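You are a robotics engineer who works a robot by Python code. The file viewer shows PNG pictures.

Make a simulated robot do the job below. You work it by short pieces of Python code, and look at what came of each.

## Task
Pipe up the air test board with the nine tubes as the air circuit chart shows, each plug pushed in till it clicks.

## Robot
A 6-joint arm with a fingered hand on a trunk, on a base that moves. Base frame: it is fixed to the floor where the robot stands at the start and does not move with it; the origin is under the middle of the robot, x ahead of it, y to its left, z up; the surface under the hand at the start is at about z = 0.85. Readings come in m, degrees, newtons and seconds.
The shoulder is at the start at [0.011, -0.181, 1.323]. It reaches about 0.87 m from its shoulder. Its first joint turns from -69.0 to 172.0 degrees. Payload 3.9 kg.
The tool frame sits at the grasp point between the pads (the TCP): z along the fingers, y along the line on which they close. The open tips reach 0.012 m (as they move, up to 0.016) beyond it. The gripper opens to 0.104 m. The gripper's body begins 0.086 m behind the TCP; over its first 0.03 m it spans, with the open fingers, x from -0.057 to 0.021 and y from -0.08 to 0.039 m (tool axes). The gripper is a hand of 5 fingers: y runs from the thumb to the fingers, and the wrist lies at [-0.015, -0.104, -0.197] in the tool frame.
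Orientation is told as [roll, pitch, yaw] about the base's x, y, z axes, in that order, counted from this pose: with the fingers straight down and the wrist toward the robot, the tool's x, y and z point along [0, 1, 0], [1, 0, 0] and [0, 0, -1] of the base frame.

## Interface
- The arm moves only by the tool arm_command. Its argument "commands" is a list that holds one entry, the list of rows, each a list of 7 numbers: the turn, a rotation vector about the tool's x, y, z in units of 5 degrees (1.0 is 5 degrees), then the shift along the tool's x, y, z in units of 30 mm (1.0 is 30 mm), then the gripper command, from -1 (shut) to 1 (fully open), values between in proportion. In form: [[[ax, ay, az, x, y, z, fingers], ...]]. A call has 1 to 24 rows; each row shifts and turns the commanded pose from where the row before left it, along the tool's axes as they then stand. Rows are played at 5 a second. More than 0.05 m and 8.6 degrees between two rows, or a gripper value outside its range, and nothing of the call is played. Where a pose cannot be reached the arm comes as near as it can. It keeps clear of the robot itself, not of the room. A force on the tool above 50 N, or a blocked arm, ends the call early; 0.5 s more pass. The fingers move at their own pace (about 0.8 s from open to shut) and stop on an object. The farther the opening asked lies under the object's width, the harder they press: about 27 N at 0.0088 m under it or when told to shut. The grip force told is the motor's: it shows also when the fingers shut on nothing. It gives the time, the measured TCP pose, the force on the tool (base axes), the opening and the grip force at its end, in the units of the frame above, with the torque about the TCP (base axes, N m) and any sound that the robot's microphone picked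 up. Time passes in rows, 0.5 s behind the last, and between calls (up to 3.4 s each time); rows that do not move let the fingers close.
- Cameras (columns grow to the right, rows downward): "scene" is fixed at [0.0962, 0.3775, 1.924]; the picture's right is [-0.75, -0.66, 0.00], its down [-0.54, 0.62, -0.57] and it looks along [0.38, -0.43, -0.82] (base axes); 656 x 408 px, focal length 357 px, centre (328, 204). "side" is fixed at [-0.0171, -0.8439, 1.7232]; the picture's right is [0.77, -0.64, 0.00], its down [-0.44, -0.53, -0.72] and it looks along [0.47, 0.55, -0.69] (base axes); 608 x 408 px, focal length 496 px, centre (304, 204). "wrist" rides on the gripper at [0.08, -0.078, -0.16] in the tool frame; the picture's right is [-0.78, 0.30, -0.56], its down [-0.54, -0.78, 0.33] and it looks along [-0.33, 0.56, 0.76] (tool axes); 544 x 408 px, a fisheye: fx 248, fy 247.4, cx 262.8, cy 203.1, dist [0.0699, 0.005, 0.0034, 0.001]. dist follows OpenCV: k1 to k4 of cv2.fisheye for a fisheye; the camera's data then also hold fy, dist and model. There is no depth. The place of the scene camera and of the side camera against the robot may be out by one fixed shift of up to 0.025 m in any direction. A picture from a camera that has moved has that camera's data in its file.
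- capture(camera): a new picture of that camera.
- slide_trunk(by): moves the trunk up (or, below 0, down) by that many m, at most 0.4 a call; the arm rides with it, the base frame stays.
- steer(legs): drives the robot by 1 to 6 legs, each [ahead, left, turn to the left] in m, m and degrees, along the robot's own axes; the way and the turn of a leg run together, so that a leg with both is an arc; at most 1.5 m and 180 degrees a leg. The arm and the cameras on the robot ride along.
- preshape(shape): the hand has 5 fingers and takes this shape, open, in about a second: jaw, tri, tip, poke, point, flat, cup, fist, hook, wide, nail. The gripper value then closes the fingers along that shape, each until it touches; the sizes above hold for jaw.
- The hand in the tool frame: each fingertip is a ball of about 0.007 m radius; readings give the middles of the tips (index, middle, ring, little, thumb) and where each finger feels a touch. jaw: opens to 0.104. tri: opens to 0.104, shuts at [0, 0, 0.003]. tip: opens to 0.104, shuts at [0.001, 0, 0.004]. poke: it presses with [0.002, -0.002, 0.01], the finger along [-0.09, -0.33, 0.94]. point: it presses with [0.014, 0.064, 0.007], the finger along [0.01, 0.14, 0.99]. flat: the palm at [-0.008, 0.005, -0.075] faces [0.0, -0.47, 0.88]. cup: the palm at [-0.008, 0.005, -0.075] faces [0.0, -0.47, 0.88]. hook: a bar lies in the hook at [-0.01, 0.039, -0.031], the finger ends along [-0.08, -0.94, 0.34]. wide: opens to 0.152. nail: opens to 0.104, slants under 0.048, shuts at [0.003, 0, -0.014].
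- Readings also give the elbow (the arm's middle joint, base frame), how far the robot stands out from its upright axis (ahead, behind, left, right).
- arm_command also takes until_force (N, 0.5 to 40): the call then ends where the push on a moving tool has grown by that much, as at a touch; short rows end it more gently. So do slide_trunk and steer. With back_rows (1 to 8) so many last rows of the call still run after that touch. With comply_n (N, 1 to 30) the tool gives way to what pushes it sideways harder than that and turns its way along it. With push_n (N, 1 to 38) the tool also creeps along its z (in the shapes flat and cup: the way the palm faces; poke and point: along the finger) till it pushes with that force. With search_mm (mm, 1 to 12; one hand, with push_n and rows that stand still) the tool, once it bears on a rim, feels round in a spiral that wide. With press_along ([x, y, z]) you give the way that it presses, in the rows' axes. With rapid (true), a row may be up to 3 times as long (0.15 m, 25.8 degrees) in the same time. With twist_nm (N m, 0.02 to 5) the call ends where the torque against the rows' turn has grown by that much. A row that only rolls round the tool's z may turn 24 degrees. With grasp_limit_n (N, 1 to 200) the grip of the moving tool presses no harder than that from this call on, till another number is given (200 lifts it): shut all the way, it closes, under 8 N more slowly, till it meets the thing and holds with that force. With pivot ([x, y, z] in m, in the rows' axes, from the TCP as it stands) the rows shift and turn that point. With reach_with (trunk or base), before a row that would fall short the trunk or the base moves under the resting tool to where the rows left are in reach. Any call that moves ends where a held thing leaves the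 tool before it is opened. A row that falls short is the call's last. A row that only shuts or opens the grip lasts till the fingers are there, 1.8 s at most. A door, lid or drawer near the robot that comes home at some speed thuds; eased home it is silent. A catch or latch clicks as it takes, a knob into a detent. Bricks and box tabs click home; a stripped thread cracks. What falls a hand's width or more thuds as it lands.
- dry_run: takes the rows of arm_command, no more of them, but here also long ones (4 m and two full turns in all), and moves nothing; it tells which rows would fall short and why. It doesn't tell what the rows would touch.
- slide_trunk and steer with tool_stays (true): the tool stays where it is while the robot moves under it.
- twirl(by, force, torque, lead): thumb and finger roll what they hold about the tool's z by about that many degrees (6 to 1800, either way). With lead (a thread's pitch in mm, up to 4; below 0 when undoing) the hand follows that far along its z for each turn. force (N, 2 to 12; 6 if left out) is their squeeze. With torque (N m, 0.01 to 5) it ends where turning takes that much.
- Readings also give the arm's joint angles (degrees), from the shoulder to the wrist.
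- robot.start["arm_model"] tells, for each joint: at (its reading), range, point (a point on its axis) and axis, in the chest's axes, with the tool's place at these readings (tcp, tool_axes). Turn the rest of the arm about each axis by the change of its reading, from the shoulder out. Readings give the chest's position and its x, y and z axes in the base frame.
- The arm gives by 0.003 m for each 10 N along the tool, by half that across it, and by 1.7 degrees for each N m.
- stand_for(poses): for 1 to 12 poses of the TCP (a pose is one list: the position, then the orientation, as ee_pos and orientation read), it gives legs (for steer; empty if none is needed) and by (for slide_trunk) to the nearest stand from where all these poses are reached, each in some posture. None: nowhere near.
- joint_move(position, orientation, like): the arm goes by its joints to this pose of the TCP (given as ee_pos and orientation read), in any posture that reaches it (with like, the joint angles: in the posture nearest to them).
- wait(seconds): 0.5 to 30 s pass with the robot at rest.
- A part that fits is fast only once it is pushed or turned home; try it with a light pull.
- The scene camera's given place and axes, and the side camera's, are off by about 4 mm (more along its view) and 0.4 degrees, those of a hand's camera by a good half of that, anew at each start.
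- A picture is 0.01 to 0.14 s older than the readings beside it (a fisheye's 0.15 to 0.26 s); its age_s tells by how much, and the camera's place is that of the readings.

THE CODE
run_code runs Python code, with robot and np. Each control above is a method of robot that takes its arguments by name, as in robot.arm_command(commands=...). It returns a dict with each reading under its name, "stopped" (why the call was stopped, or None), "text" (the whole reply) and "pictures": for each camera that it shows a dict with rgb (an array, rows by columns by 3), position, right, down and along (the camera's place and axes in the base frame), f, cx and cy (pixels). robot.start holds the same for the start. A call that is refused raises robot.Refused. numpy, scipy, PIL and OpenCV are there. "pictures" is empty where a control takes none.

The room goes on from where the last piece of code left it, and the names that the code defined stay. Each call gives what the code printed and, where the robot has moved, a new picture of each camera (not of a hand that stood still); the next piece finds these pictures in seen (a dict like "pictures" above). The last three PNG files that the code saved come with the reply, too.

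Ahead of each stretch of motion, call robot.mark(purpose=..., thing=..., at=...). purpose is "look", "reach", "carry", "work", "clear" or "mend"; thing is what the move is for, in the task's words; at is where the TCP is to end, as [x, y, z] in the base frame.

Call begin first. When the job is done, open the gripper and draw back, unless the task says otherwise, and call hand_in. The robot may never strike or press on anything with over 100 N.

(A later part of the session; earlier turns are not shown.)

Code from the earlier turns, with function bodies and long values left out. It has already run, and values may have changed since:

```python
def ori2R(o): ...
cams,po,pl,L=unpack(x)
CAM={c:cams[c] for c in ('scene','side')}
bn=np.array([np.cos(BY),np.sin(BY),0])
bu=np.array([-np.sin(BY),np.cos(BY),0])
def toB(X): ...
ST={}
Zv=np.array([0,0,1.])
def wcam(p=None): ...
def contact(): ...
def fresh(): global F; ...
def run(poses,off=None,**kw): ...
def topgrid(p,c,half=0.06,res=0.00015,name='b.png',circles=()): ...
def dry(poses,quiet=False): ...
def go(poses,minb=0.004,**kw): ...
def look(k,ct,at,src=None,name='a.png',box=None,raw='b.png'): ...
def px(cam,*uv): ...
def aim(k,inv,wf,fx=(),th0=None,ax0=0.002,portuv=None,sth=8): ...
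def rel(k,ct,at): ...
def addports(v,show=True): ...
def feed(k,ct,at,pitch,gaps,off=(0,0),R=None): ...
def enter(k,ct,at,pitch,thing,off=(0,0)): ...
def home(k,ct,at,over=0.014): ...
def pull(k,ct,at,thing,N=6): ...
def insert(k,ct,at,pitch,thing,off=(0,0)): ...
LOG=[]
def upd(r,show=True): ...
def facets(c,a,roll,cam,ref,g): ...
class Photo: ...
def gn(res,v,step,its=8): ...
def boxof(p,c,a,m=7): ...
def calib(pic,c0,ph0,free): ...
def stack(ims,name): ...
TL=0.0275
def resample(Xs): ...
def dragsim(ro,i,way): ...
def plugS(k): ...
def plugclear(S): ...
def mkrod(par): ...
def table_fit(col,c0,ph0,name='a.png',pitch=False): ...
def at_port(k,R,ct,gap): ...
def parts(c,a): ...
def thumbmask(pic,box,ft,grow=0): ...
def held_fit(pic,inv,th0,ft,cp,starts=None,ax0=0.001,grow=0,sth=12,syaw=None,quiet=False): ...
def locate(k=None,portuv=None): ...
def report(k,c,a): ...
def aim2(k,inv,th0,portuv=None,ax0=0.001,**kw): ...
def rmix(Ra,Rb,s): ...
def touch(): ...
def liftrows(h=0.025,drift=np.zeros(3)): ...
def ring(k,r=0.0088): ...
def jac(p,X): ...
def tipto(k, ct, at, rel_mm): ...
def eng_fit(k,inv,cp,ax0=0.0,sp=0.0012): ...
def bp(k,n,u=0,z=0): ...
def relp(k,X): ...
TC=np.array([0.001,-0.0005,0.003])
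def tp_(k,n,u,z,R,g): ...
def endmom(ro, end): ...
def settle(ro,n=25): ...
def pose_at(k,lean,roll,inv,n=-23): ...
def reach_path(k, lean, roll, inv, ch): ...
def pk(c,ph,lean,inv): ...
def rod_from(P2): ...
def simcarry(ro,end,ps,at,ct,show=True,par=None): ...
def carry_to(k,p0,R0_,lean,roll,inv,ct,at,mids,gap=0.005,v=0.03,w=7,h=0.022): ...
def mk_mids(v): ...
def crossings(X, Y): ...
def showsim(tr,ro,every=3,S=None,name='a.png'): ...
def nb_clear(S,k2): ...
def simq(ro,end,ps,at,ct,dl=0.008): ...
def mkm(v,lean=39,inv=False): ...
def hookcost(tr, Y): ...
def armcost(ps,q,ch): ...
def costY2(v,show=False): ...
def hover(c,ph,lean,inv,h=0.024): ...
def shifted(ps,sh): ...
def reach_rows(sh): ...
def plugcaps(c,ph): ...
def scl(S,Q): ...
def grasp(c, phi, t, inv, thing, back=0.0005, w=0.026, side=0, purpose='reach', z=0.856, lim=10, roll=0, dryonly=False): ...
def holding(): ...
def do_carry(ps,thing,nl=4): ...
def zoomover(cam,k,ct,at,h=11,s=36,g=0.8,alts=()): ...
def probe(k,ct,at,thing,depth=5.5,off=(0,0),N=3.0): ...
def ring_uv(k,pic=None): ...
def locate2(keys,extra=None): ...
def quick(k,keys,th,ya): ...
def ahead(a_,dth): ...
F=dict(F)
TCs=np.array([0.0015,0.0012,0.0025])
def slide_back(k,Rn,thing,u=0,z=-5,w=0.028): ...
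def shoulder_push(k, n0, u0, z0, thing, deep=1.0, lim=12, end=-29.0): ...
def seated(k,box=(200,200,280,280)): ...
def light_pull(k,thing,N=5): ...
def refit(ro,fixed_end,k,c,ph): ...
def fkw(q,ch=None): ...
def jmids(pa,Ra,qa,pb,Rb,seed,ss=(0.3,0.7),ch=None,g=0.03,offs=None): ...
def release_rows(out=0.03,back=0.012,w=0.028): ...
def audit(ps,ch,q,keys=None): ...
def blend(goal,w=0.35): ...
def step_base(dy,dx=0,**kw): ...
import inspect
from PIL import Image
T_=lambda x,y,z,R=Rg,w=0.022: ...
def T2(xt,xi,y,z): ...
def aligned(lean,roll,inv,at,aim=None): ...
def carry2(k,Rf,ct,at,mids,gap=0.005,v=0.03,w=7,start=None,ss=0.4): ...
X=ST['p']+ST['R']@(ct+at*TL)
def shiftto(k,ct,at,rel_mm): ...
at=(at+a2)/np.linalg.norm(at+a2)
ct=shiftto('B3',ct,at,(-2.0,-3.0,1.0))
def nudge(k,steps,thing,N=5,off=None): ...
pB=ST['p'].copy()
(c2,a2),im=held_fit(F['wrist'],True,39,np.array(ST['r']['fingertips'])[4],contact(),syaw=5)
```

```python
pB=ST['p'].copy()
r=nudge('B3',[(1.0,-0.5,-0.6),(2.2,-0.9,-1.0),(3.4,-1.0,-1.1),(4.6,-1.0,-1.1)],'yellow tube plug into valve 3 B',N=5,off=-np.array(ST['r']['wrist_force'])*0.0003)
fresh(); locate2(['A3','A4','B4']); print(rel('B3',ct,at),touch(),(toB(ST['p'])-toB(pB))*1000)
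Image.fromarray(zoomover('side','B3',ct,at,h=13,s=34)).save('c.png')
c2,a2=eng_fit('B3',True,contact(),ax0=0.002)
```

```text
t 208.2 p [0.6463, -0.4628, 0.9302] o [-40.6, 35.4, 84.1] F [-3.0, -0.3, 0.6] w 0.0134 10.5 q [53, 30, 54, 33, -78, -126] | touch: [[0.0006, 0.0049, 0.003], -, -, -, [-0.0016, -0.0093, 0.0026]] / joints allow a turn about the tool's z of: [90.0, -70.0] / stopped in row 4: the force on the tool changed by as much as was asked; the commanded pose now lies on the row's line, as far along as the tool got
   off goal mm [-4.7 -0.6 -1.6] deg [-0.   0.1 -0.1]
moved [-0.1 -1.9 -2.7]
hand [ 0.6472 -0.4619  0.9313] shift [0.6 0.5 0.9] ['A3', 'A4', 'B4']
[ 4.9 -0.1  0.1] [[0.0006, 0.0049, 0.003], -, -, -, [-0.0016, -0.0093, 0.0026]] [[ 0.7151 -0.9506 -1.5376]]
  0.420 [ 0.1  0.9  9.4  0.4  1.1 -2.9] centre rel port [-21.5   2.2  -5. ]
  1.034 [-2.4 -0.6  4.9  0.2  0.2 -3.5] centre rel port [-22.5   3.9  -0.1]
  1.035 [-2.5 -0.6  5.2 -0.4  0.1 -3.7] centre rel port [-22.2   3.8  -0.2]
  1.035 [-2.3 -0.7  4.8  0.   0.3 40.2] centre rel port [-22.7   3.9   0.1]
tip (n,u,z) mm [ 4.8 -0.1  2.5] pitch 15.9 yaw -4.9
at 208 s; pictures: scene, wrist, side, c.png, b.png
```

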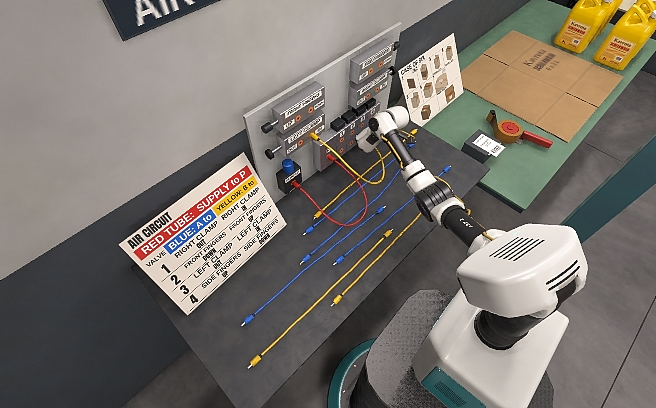

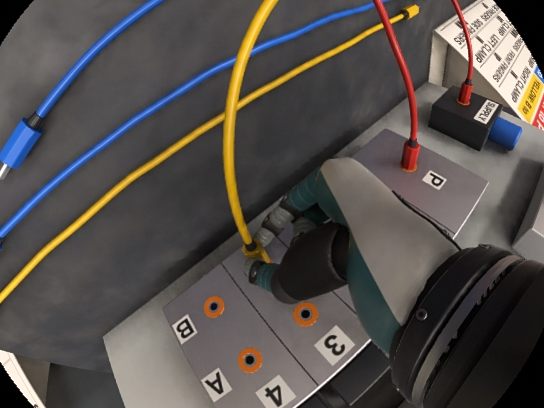

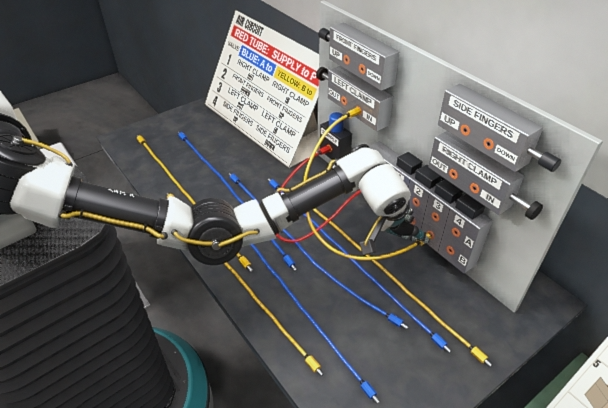

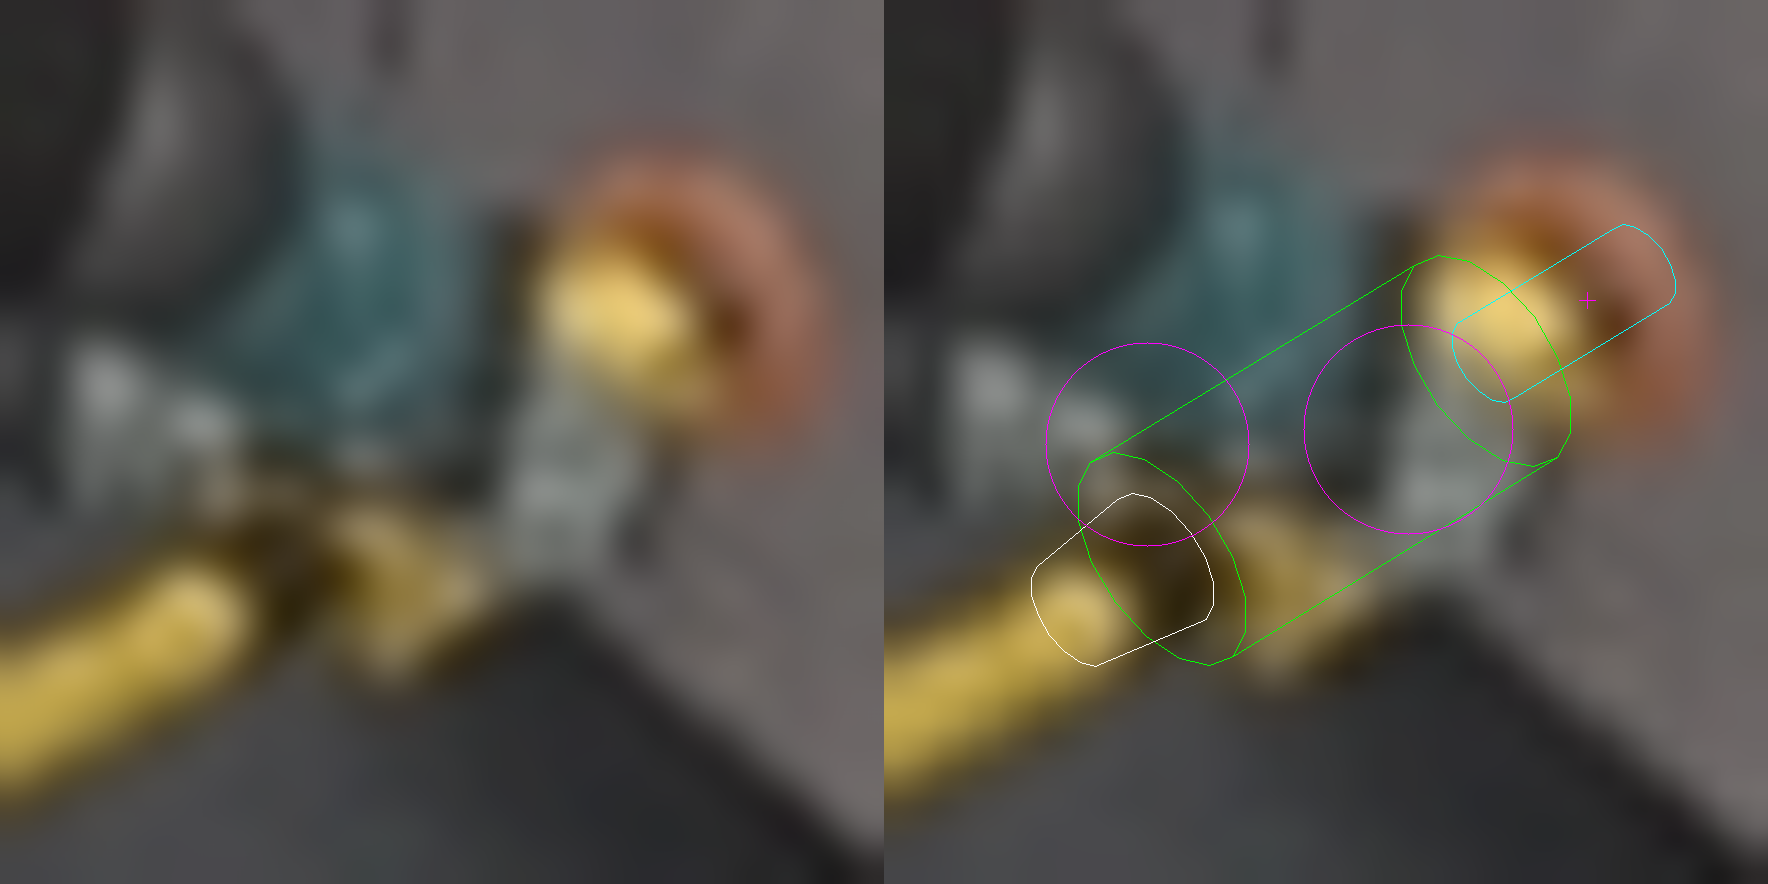

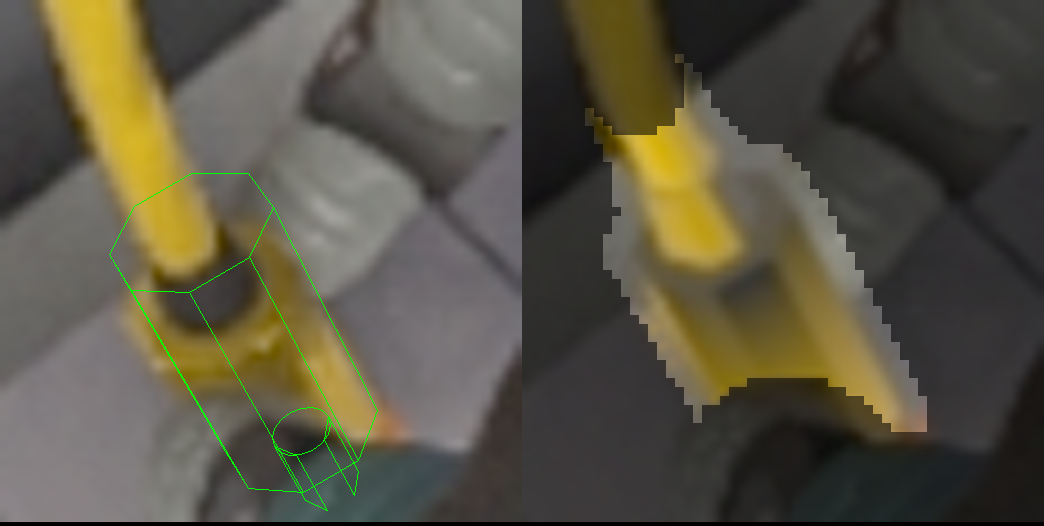

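```python
def leanroll(R):
    z=R[:,2]; lean=np.degrees(np.arcsin(z@bn)); d=z-bn*(z@bn); return round(lean,1),round(np.degrees(np.arctan2(d@bu,-d[2])),1),'inv' if R[:,0]@bn<0 else 'norm'
for i,r_ in enumerate(LOG):
    if 'snap' in r_['text']:
        for j in range(i-2,i+2):
            q_=LOG[j]; print(j,q_['clock'],leanroll(ori2R(q_['orientation'])),q_['wrist_force'],q_['grip_width'],q_['finger_force'],q_['fingertips'][0],q_['fingertips'][4],[l for l in q_['text'].split('\n') if 'heard' in l or 'stopped' in l])
        print()
print(TC,TCs,leanroll(ST['R']))
```

```text
17 123.5 (np.float64(35.4), np.float64(13.7), 'norm') [0.1, -0.3, 0.3] 0.0259 0.1 [0.0009, 0.02, 0.0043] [0.0, -0.0209, 0.0034] []
18 126.0 (np.float64(35.0), np.float64(13.7), 'norm') [-10.0, 0.3, -1.3] 0.0036 12.0 [0.0011, 0.0087, 0.0041] [-0.0018, -0.0074, 0.0024] []
19 127.3 (np.float64(34.9), np.float64(13.5), 'norm') [-12.6, 0.1, -1.6] 0.0038 11.8 [0.0011, 0.0087, 0.0041] [-0.0013, -0.0065, 0.0015] ['heard: snap']
20 128.3 (np.float64(35.4), np.float64(13.8), 'norm') [1.9, -0.6, -1.3] 0.0035 11.6 [0.0011, 0.0087, 0.0041] [-0.0005, -0.0071, 0.0023] []

32 170.3 (np.float64(31.3), np.float64(78.0), 'norm') [-5.1, -0.8, -2.5] 0.0076 10.0 [0.0019, 0.0123, 0.0046] [0.0004, -0.0109, 0.003] []
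33 172.8 (np.float64(38.3), np.float64(80.6), 'norm') [0.9, 0.0, 0.4] 0.0285 0.1 [0.0005, 0.0217, 0.0044] [0.0, -0.0221, 0.0036] []
34 175.6 (np.float64(37.6), np.float64(80.0), 'norm') [-11.5, 0.9, -3.7] 0.0012 12.0 [0.0009, 0.0079, 0.0056] [-0.0016, -0.0093, 0.0028] ['heard: snap']
35 176.7 (np.float64(38.0), np.float64(80.5), 'norm') [4.0, -2.1, -2.2] 0.0 12.1 [0.0011, 0.0071, 0.0046] [-0.0002, -0.0094, 0.0036] []

[ 0.001  -0.0005  0.003 ] [0.0015 0.0012 0.0025] (np.float64(39.5), np.float64(-36.9), 'inv')
at 208 s; pictures: none, as the robot has not moved
```

```python
r=slide_back('B3',ST['R'].copy(),'yellow tube plug in valve 3 B',u=3,z=-1.5)
fresh(); locate2(['A3','A4','B4'])
def standing(k,u=0,z=0,n=-22.5):
    c=bp(k,n,u,z); a=po[k]-c; a/=np.linalg.norm(a); return ST['R'].T@(c-ST['p']),ST['R'].T@a
ct,at=standing('B3',1.5,-1); look('B3',ct,at,F)
Image.fromarray(zoomover('side','B3',ct,at,h=13,s=34)).save('c.png')
```

```text
rows 5 ikerr 0.0000 limit margin 35 maxdq 4 board 0.011 table 0.066 min j4 51 min|j6| 77 end [49, 32, 60, 37, -80, -124]
t 210.8 p [0.6253, -0.4627, 0.93] o [-40.7, 35.4, 84.1] F [0.3, -0.5, 0.3] w 0.0285 0.0 q [48, 32, 62, 36, -80, -123] | joints allow a turn about the tool's z of: [90.0, -60.0]
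   off goal mm [-2.7  0.1 -1.5] deg [-0.   0.  -0.1]
hand [ 0.6276 -0.4626  0.9313] shift [2.  0.2 1.6] ['A3', 'A4', 'B4']
at 211 s; pictures: scene, wrist, side, a.png, c.png
```

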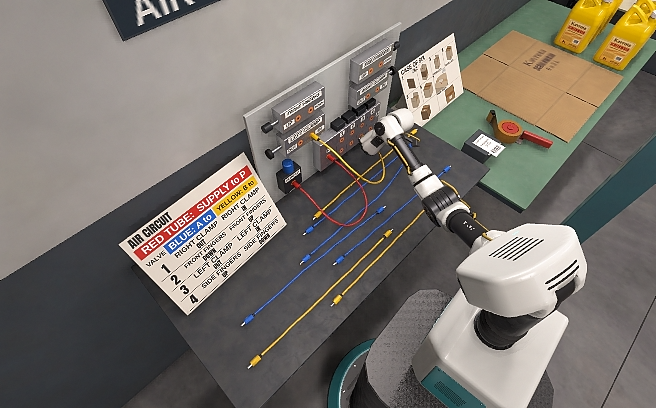

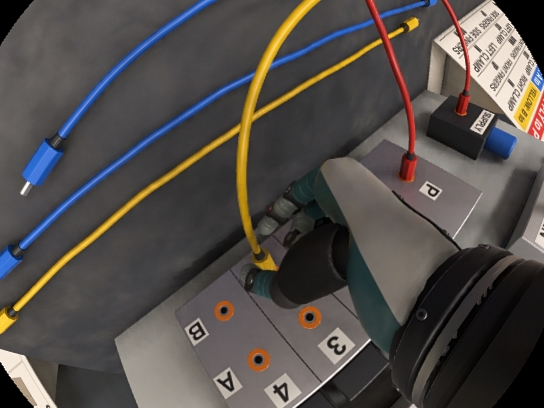

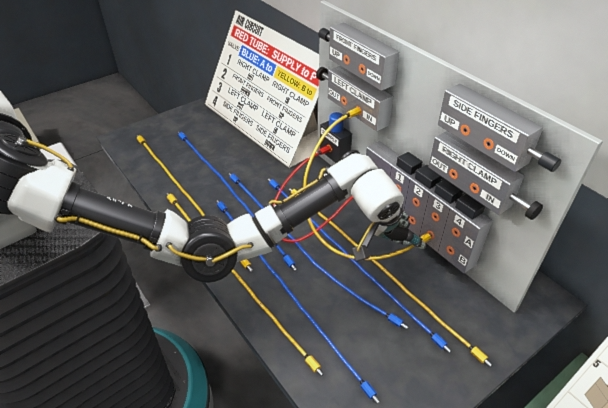

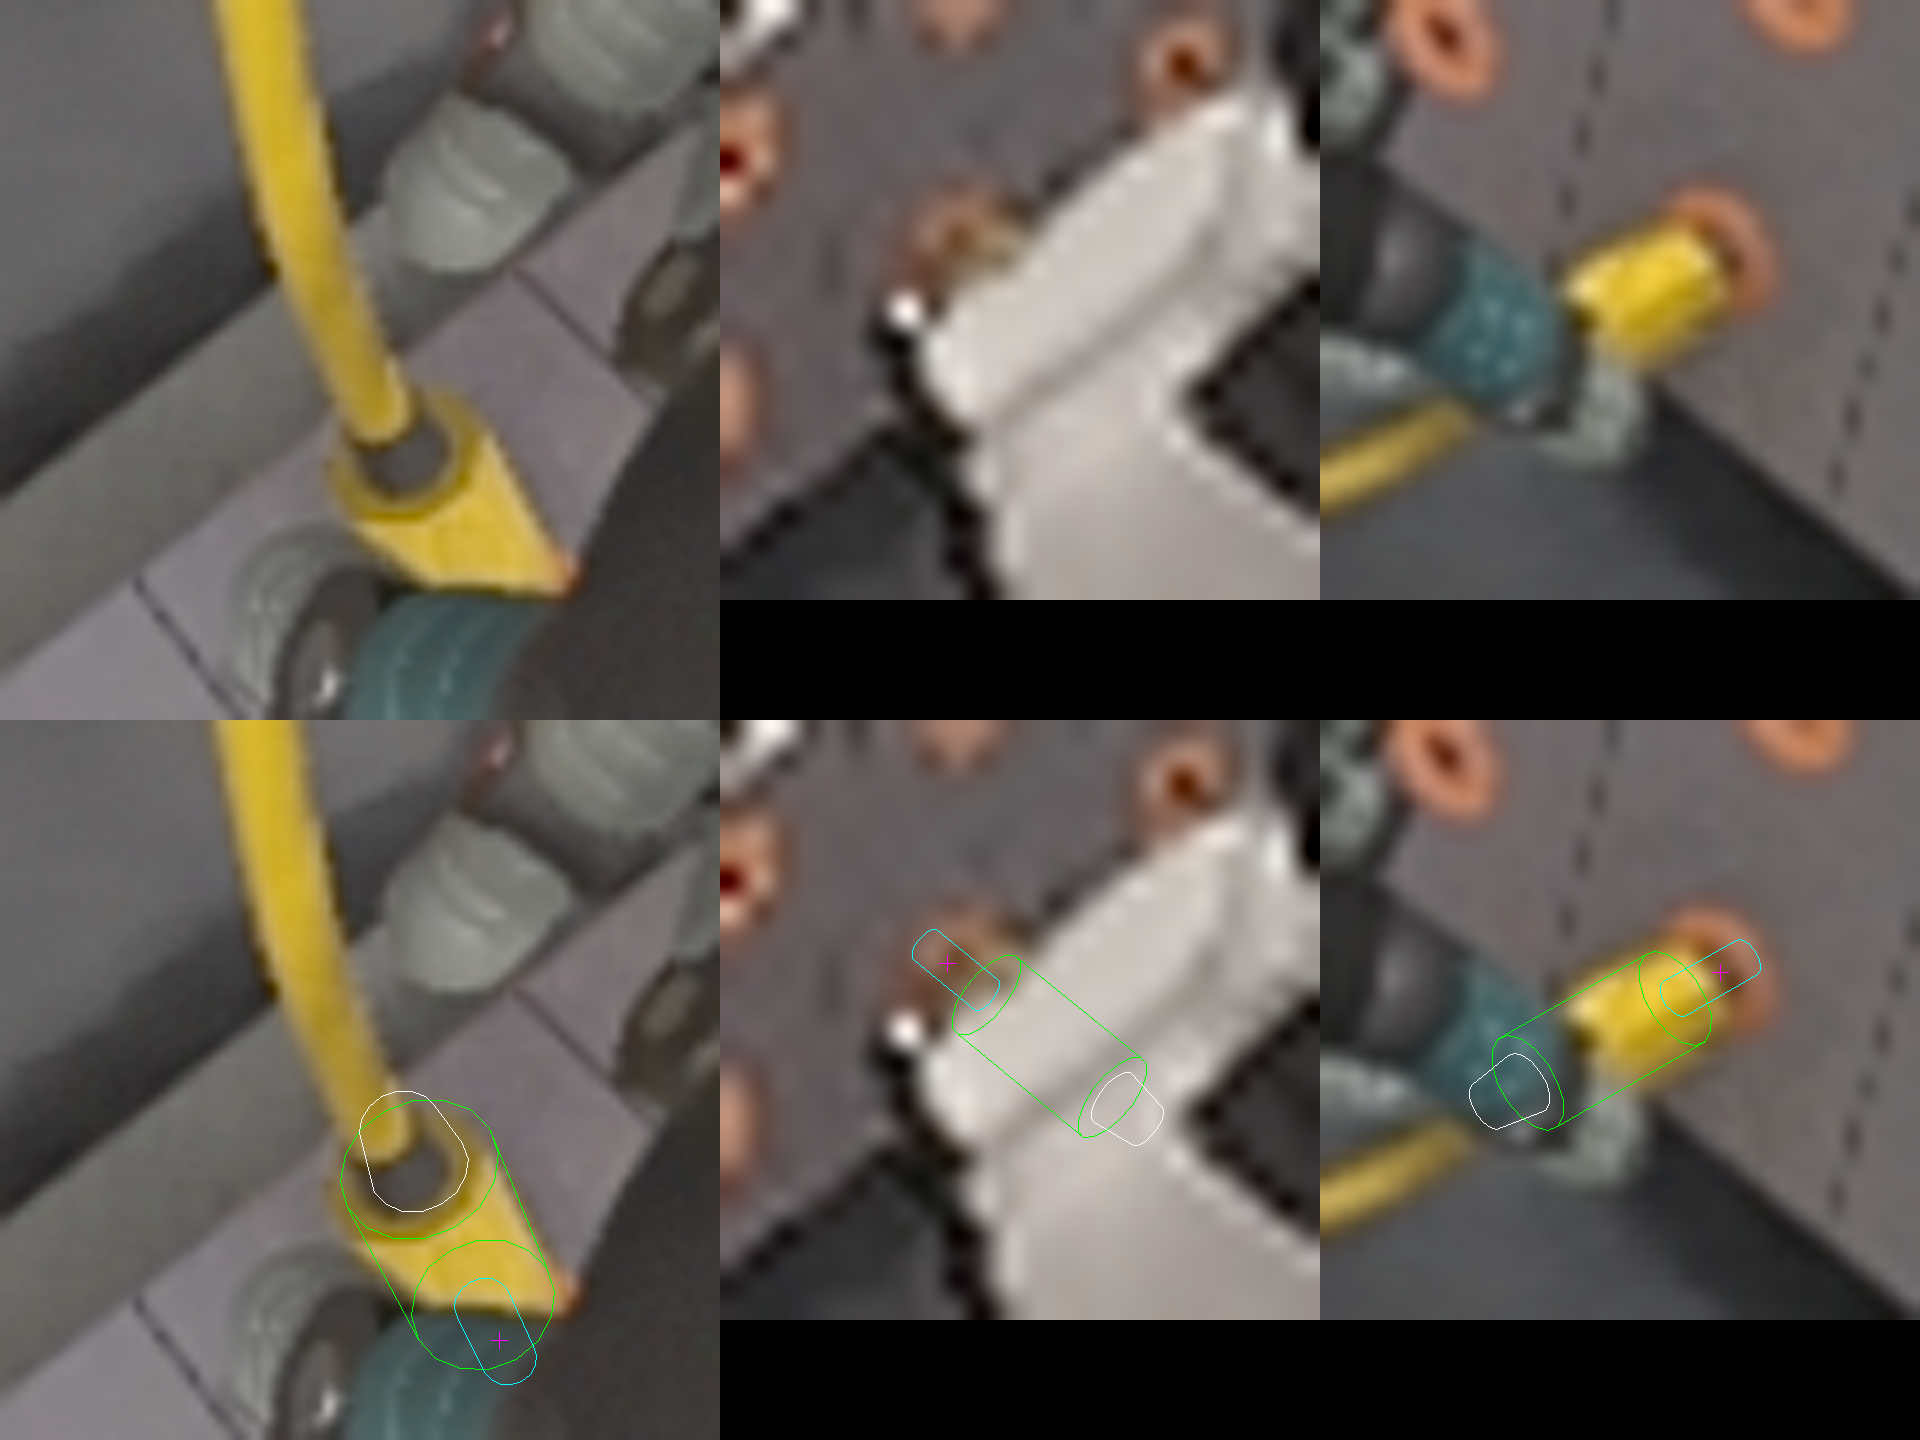

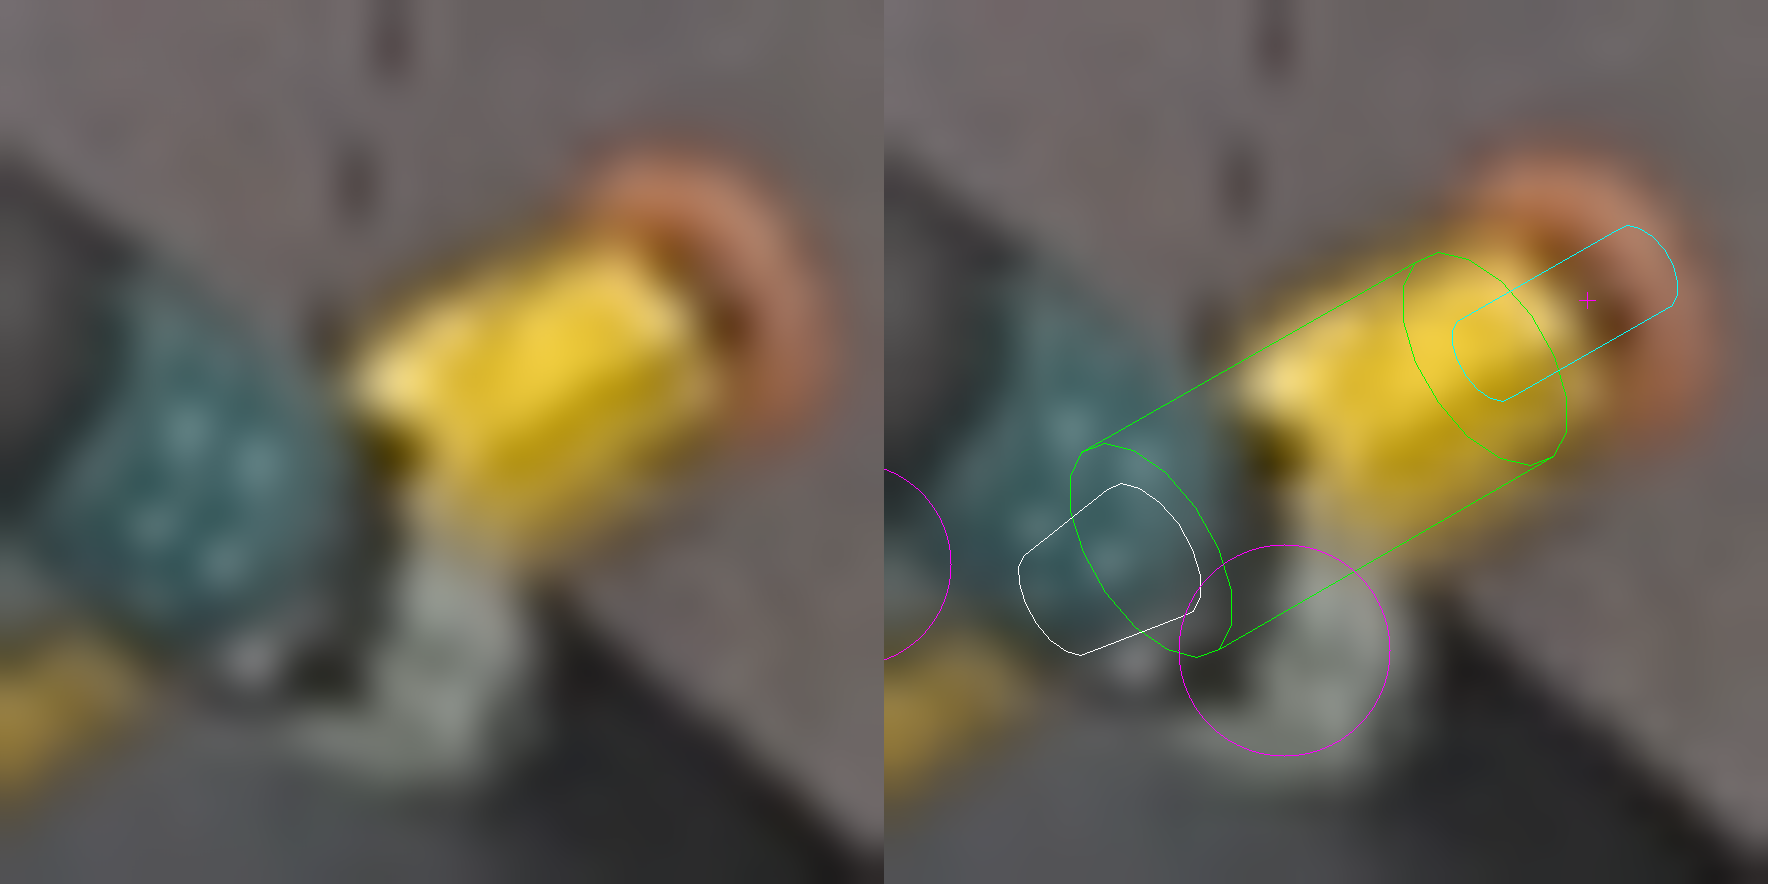

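```python
r=shoulder_push('B3',-35.3,0.8,-2.4,'yellow tube plug home in valve 3 B')
if r and 'snap' in r['text']:
    r=light_pull('B3','yellow tube plug in valve 3 B')
fresh(); locate2(['A3','A4','B4']); ct,at=standing('B3',0,0,-13.9); look('B3',ct,at,F)
```

```text
rows 12 ikerr 0.0000 limit margin 35 maxdq 2 board 0.014 table 0.064 min j4 52 min|j6| 78 end [54, 30, 52, 34, -78, -128]
t 213.7 p [0.6315, -0.4692, 0.9303] o [-39.8, 35.4, 84.3] F [-19.1, 2.3, -0.9] w 0.0001 12.0 q [52, 31, 56, 34, -80, -125] | touch: [[0.0009, -0.0007, 0.0041], -, -, -, [0.0019, -0.006, 0.0022]] / joints allow a turn about the tool's z of: [90.0, -70.0]
   off goal mm [-13.3  -1.7  -1.9] deg [ 0.2  0.9 -0.4]
[0.0024, 0.0037, 0.0039] [0.0009, -0.0124, 0.0031] [-42.1  -3.1  -2.7]
hand [ 0.6328 -0.4682  0.9319] shift [0.6 1.4 1.4] ['A3', 'A4', 'B4']
at 214 s; pictures: scene, wrist, side, a.png
```

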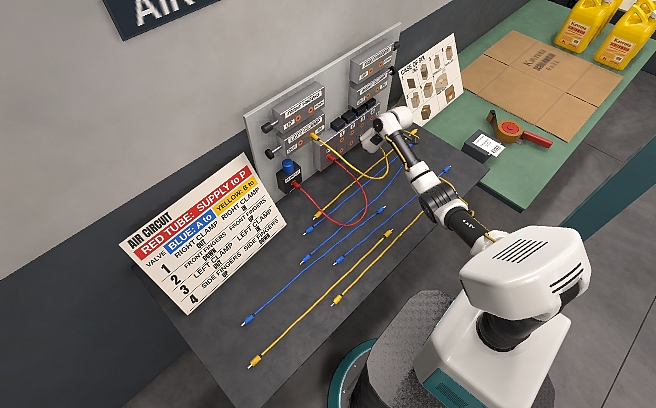

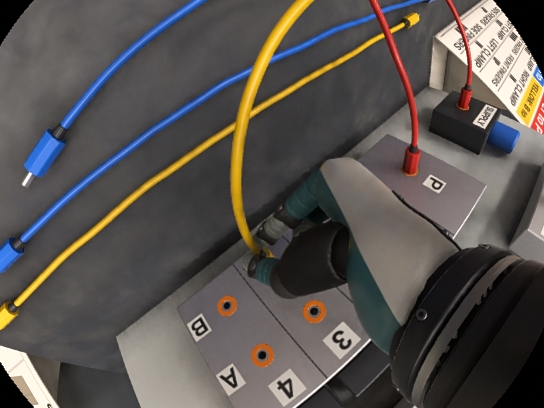

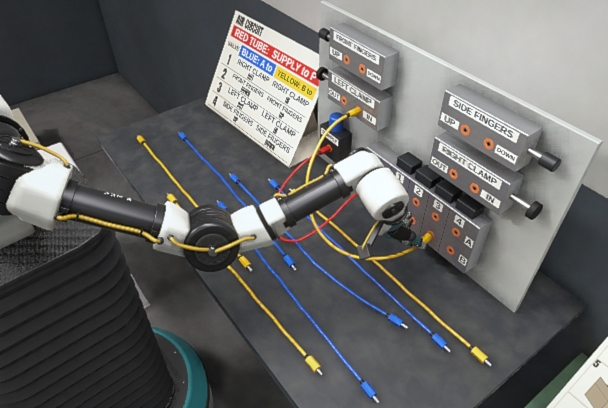

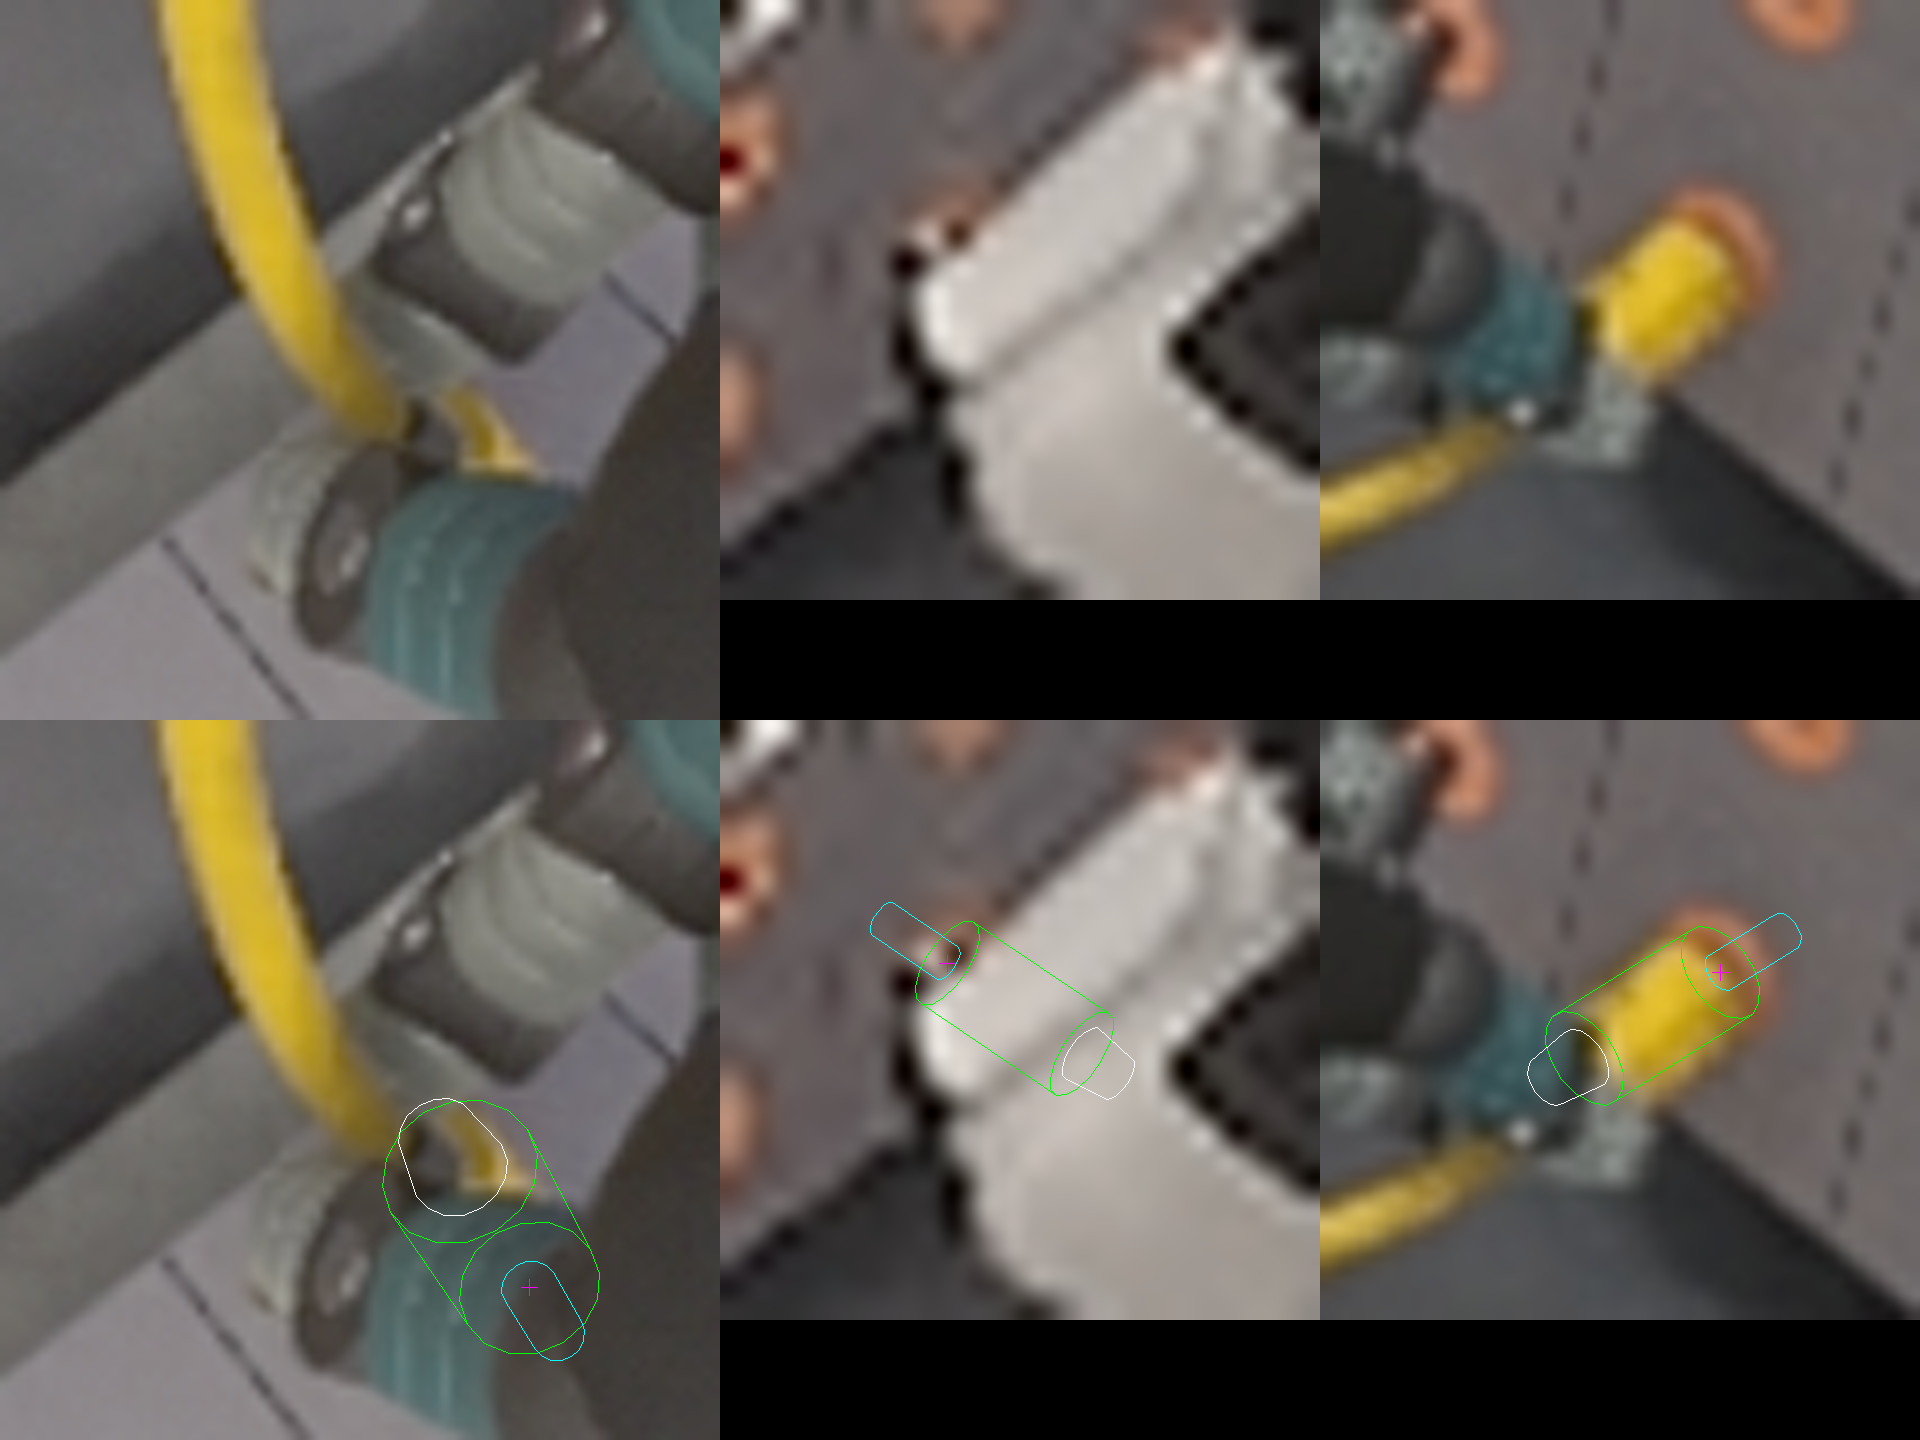

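```python
def pinch(): f=np.array(ST['r']['fingertips']); return (f[0]+f[4])/2
print(relp('B3',ST['p']+ST['R']@pinch()),relp('B3',ST['p']+ST['R']@contact()),relp('B3',ST['goal'][0]+ST['goal'][1]@TCs))
print((toB(ST['p']+ST['R'].T)-toB(ST['p'])).round(2))
ct,at=standing('B3',-3,-1,-20.5); look('B3',ct,at,F)
Image.fromarray(zoomover('side','B3',ct,at,h=13,s=34)).save('c.png')
for j in (17,18,19,33,34): print(LOG[j]['ee_pos'],LOG[j]['wrist_force'],LOG[j]['moment'])
```

```text
[-40.6  -7.1   1.4] [-40.6  -6.    1.2] [-29.   -0.6  -0.8]
[[-0.78 -0.34 -0.52]
 [ 0.03  0.81 -0.58]
 [ 0.62 -0.47 -0.63]]
[0.6457, -0.1235, 0.9447] [0.1, -0.3, 0.3] [0.02, 0.02, 0.0]
[0.6541, -0.1205, 0.9489] [-10.0, 0.3, -1.3] [0.03, 0.02, -0.03]
[0.6608, -0.1183, 0.949] [-12.6, 0.1, -1.6] [0.01, 0.08, -0.1]
[0.6407, -0.2105, 1.1025] [0.9, 0.0, 0.4] [-0.01, 0.02, 0.01]
[0.6542, -0.2152, 1.1108] [-11.5, 0.9, -3.7] [0.04, 0.09, 0.05]
at 214 s; pictures: a.png, c.png
```

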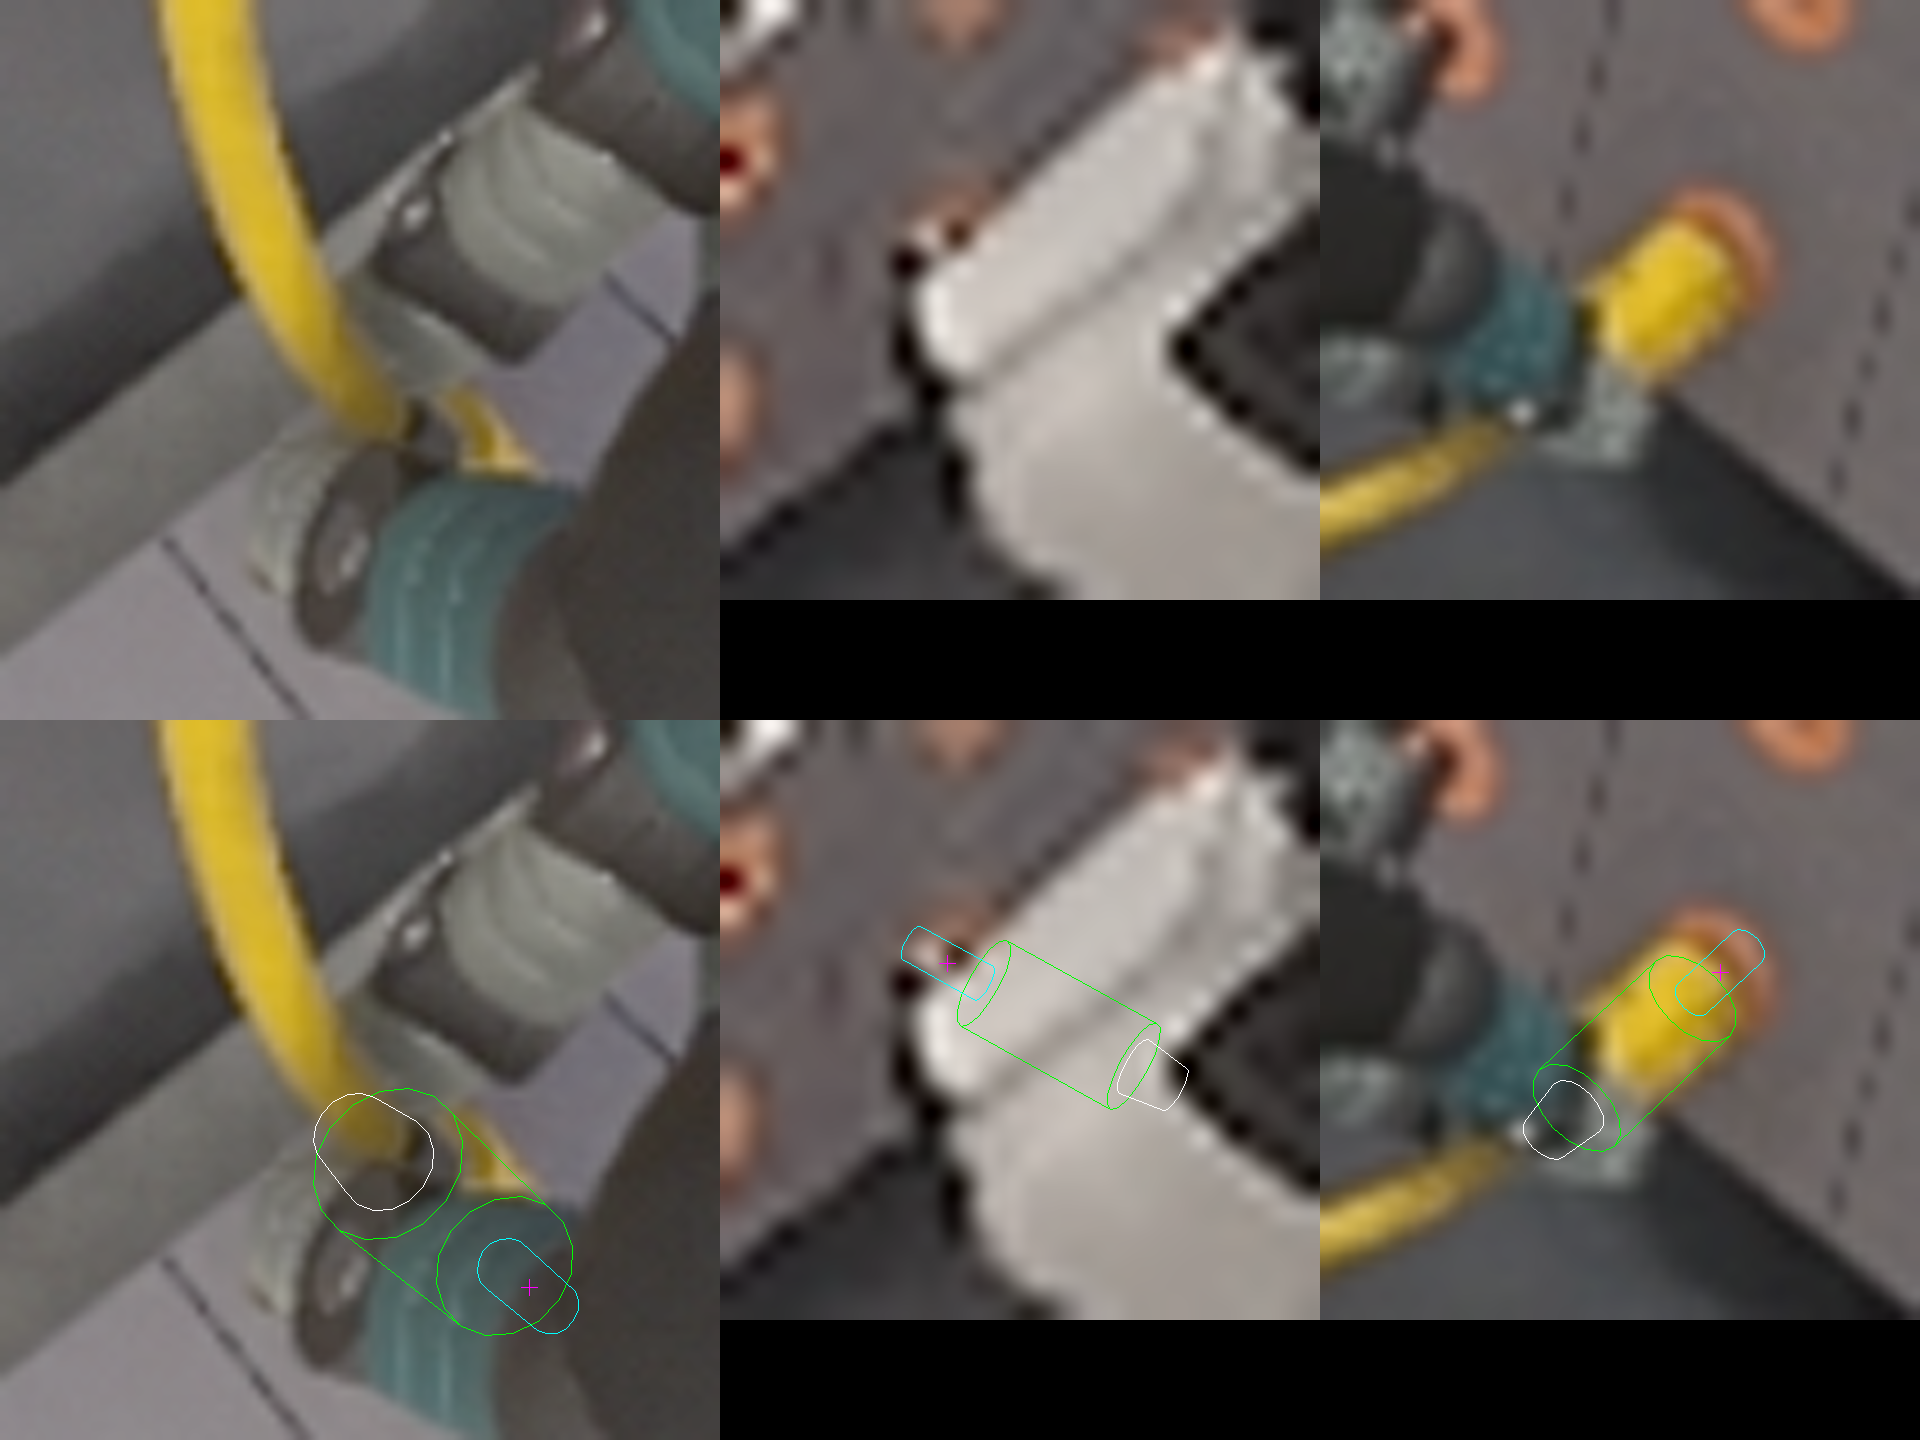

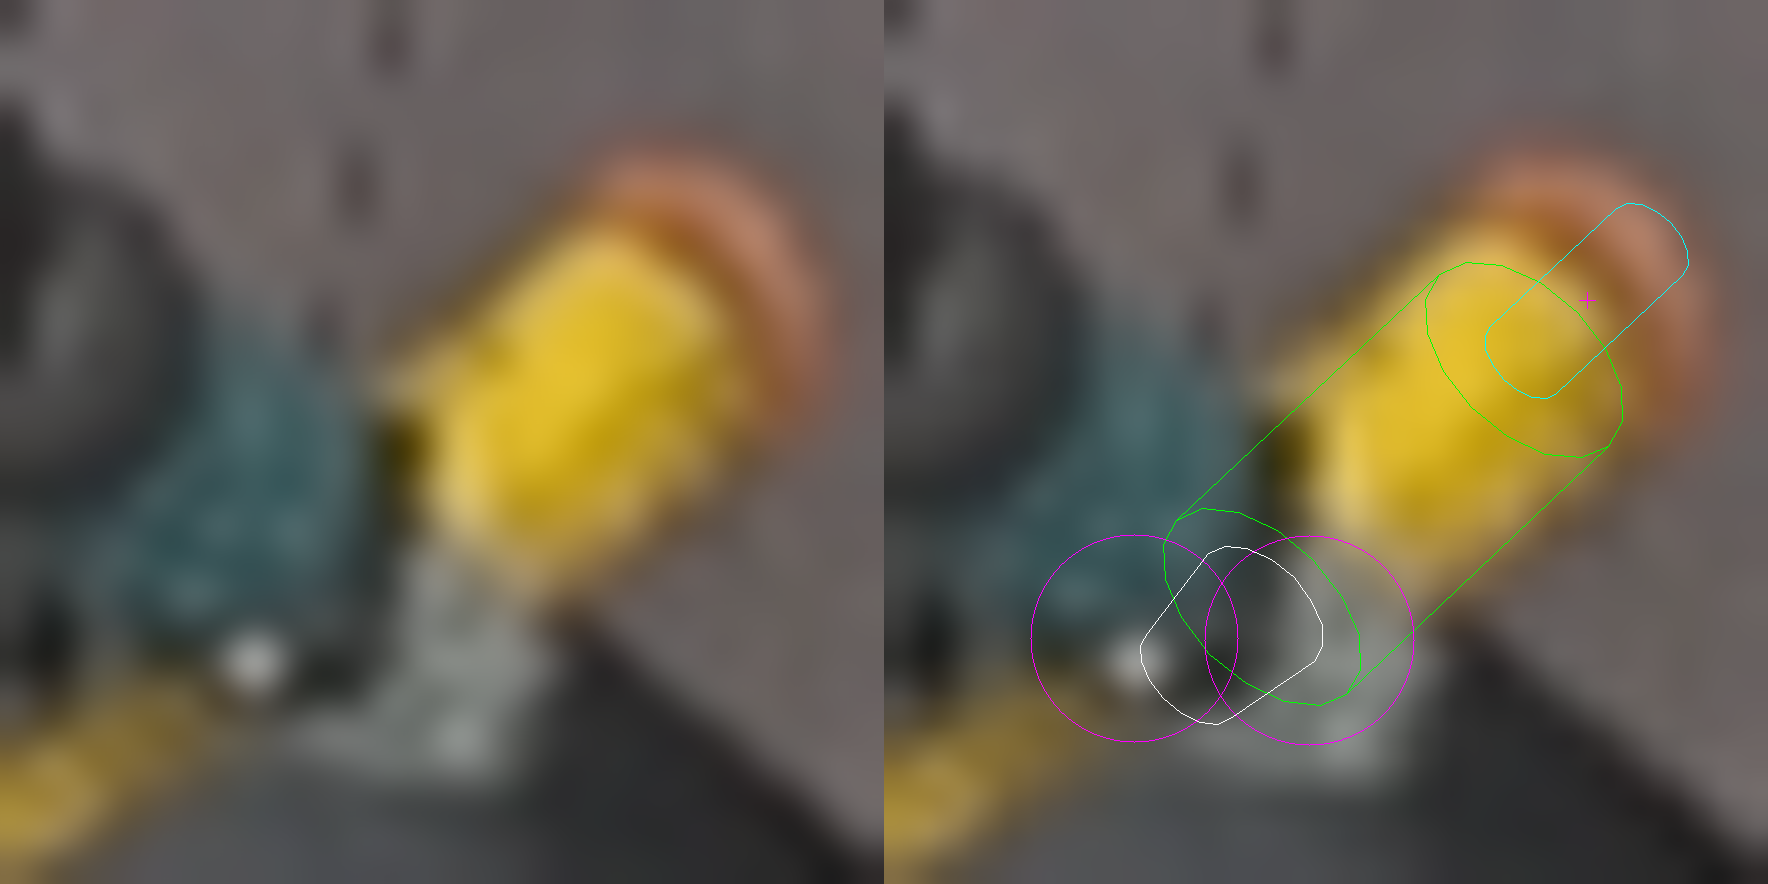

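```python
g0,Rg=ST['goal'][0].copy(),ST['goal'][1]; ST['R']=Rg
ps=[(g0+(bn*s[0]+bu*s[1]+Zv*s[2])*0.001,Rg,-1) for s in [(-3,1.2,0),(-4,3.2,-0.3),(-3,4.8,-0.5),(-1,5.2,-0.5),(0.5,5.2,-0.5)]]
robot.mark(purpose='work',thing='yellow tube plug home in valve 3 B',at=(bp('B3',-34)-Rg@TCs).tolist())
r=run(ps,off=g0-ST['p'],until_force=12)
print(relp('B3',ST['p']+ST['R']@pinch()),r['fingertips'][0],r['fingertips'][4])
if 'snap' in r['text']:
    r=light_pull('B3','yellow tube plug in valve 3 B')
fresh(); locate2(['A3','A4','B4']); ct,at=standing('B3',0,0,-13.9); look('B3',ct,at,F)
```

```text
t 215.0 p [0.6374, -0.4644, 0.9302] o [-40.1, 35.4, 84.2] F [-13.1, 0.0, -1.3] w 0.0001 12.3 q [52, 30, 56, 34, -79, -125] | touch: [[0.0014, -0.0003, 0.0023], -, -, -, [0.0001, -0.0075, 0.0028]] / joints allow a turn about the tool's z of: [90.0, -70.0] / heard: snap
   off goal mm [-8.2 -2.  -1.5] deg [ 0.1  0.6 -0.3]
[-36.3  -3.   -0.3] [0.0024, 0.0037, 0.0039] [0.0009, -0.0124, 0.0031]
t 215.7 p [0.6357, -0.4634, 0.9294] o [-40.8, 35.5, 84.0] F [0.7, -2.0, -0.4] w 0.0001 12.2 q [50, 31, 59, 35, -80, -124] | touch: [[0.0002, -0.0007, 0.0042], -, -, -, [-0.0007, -0.0067, 0.003]] / joints allow a turn about the tool's z of: [90.0, -60.0]
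   off goal mm [ 8.5  0.6 -0.4] deg [-0.2 -0.6  0.2]
pull N 0.8 [-38.4   2.9  -3.6]
hand [ 0.6369 -0.4628  0.9307] shift [ 1.2 -0.2  1.7] ['A3', 'A4', 'B4']
at 216 s; pictures: scene, wrist, side, a.png
```

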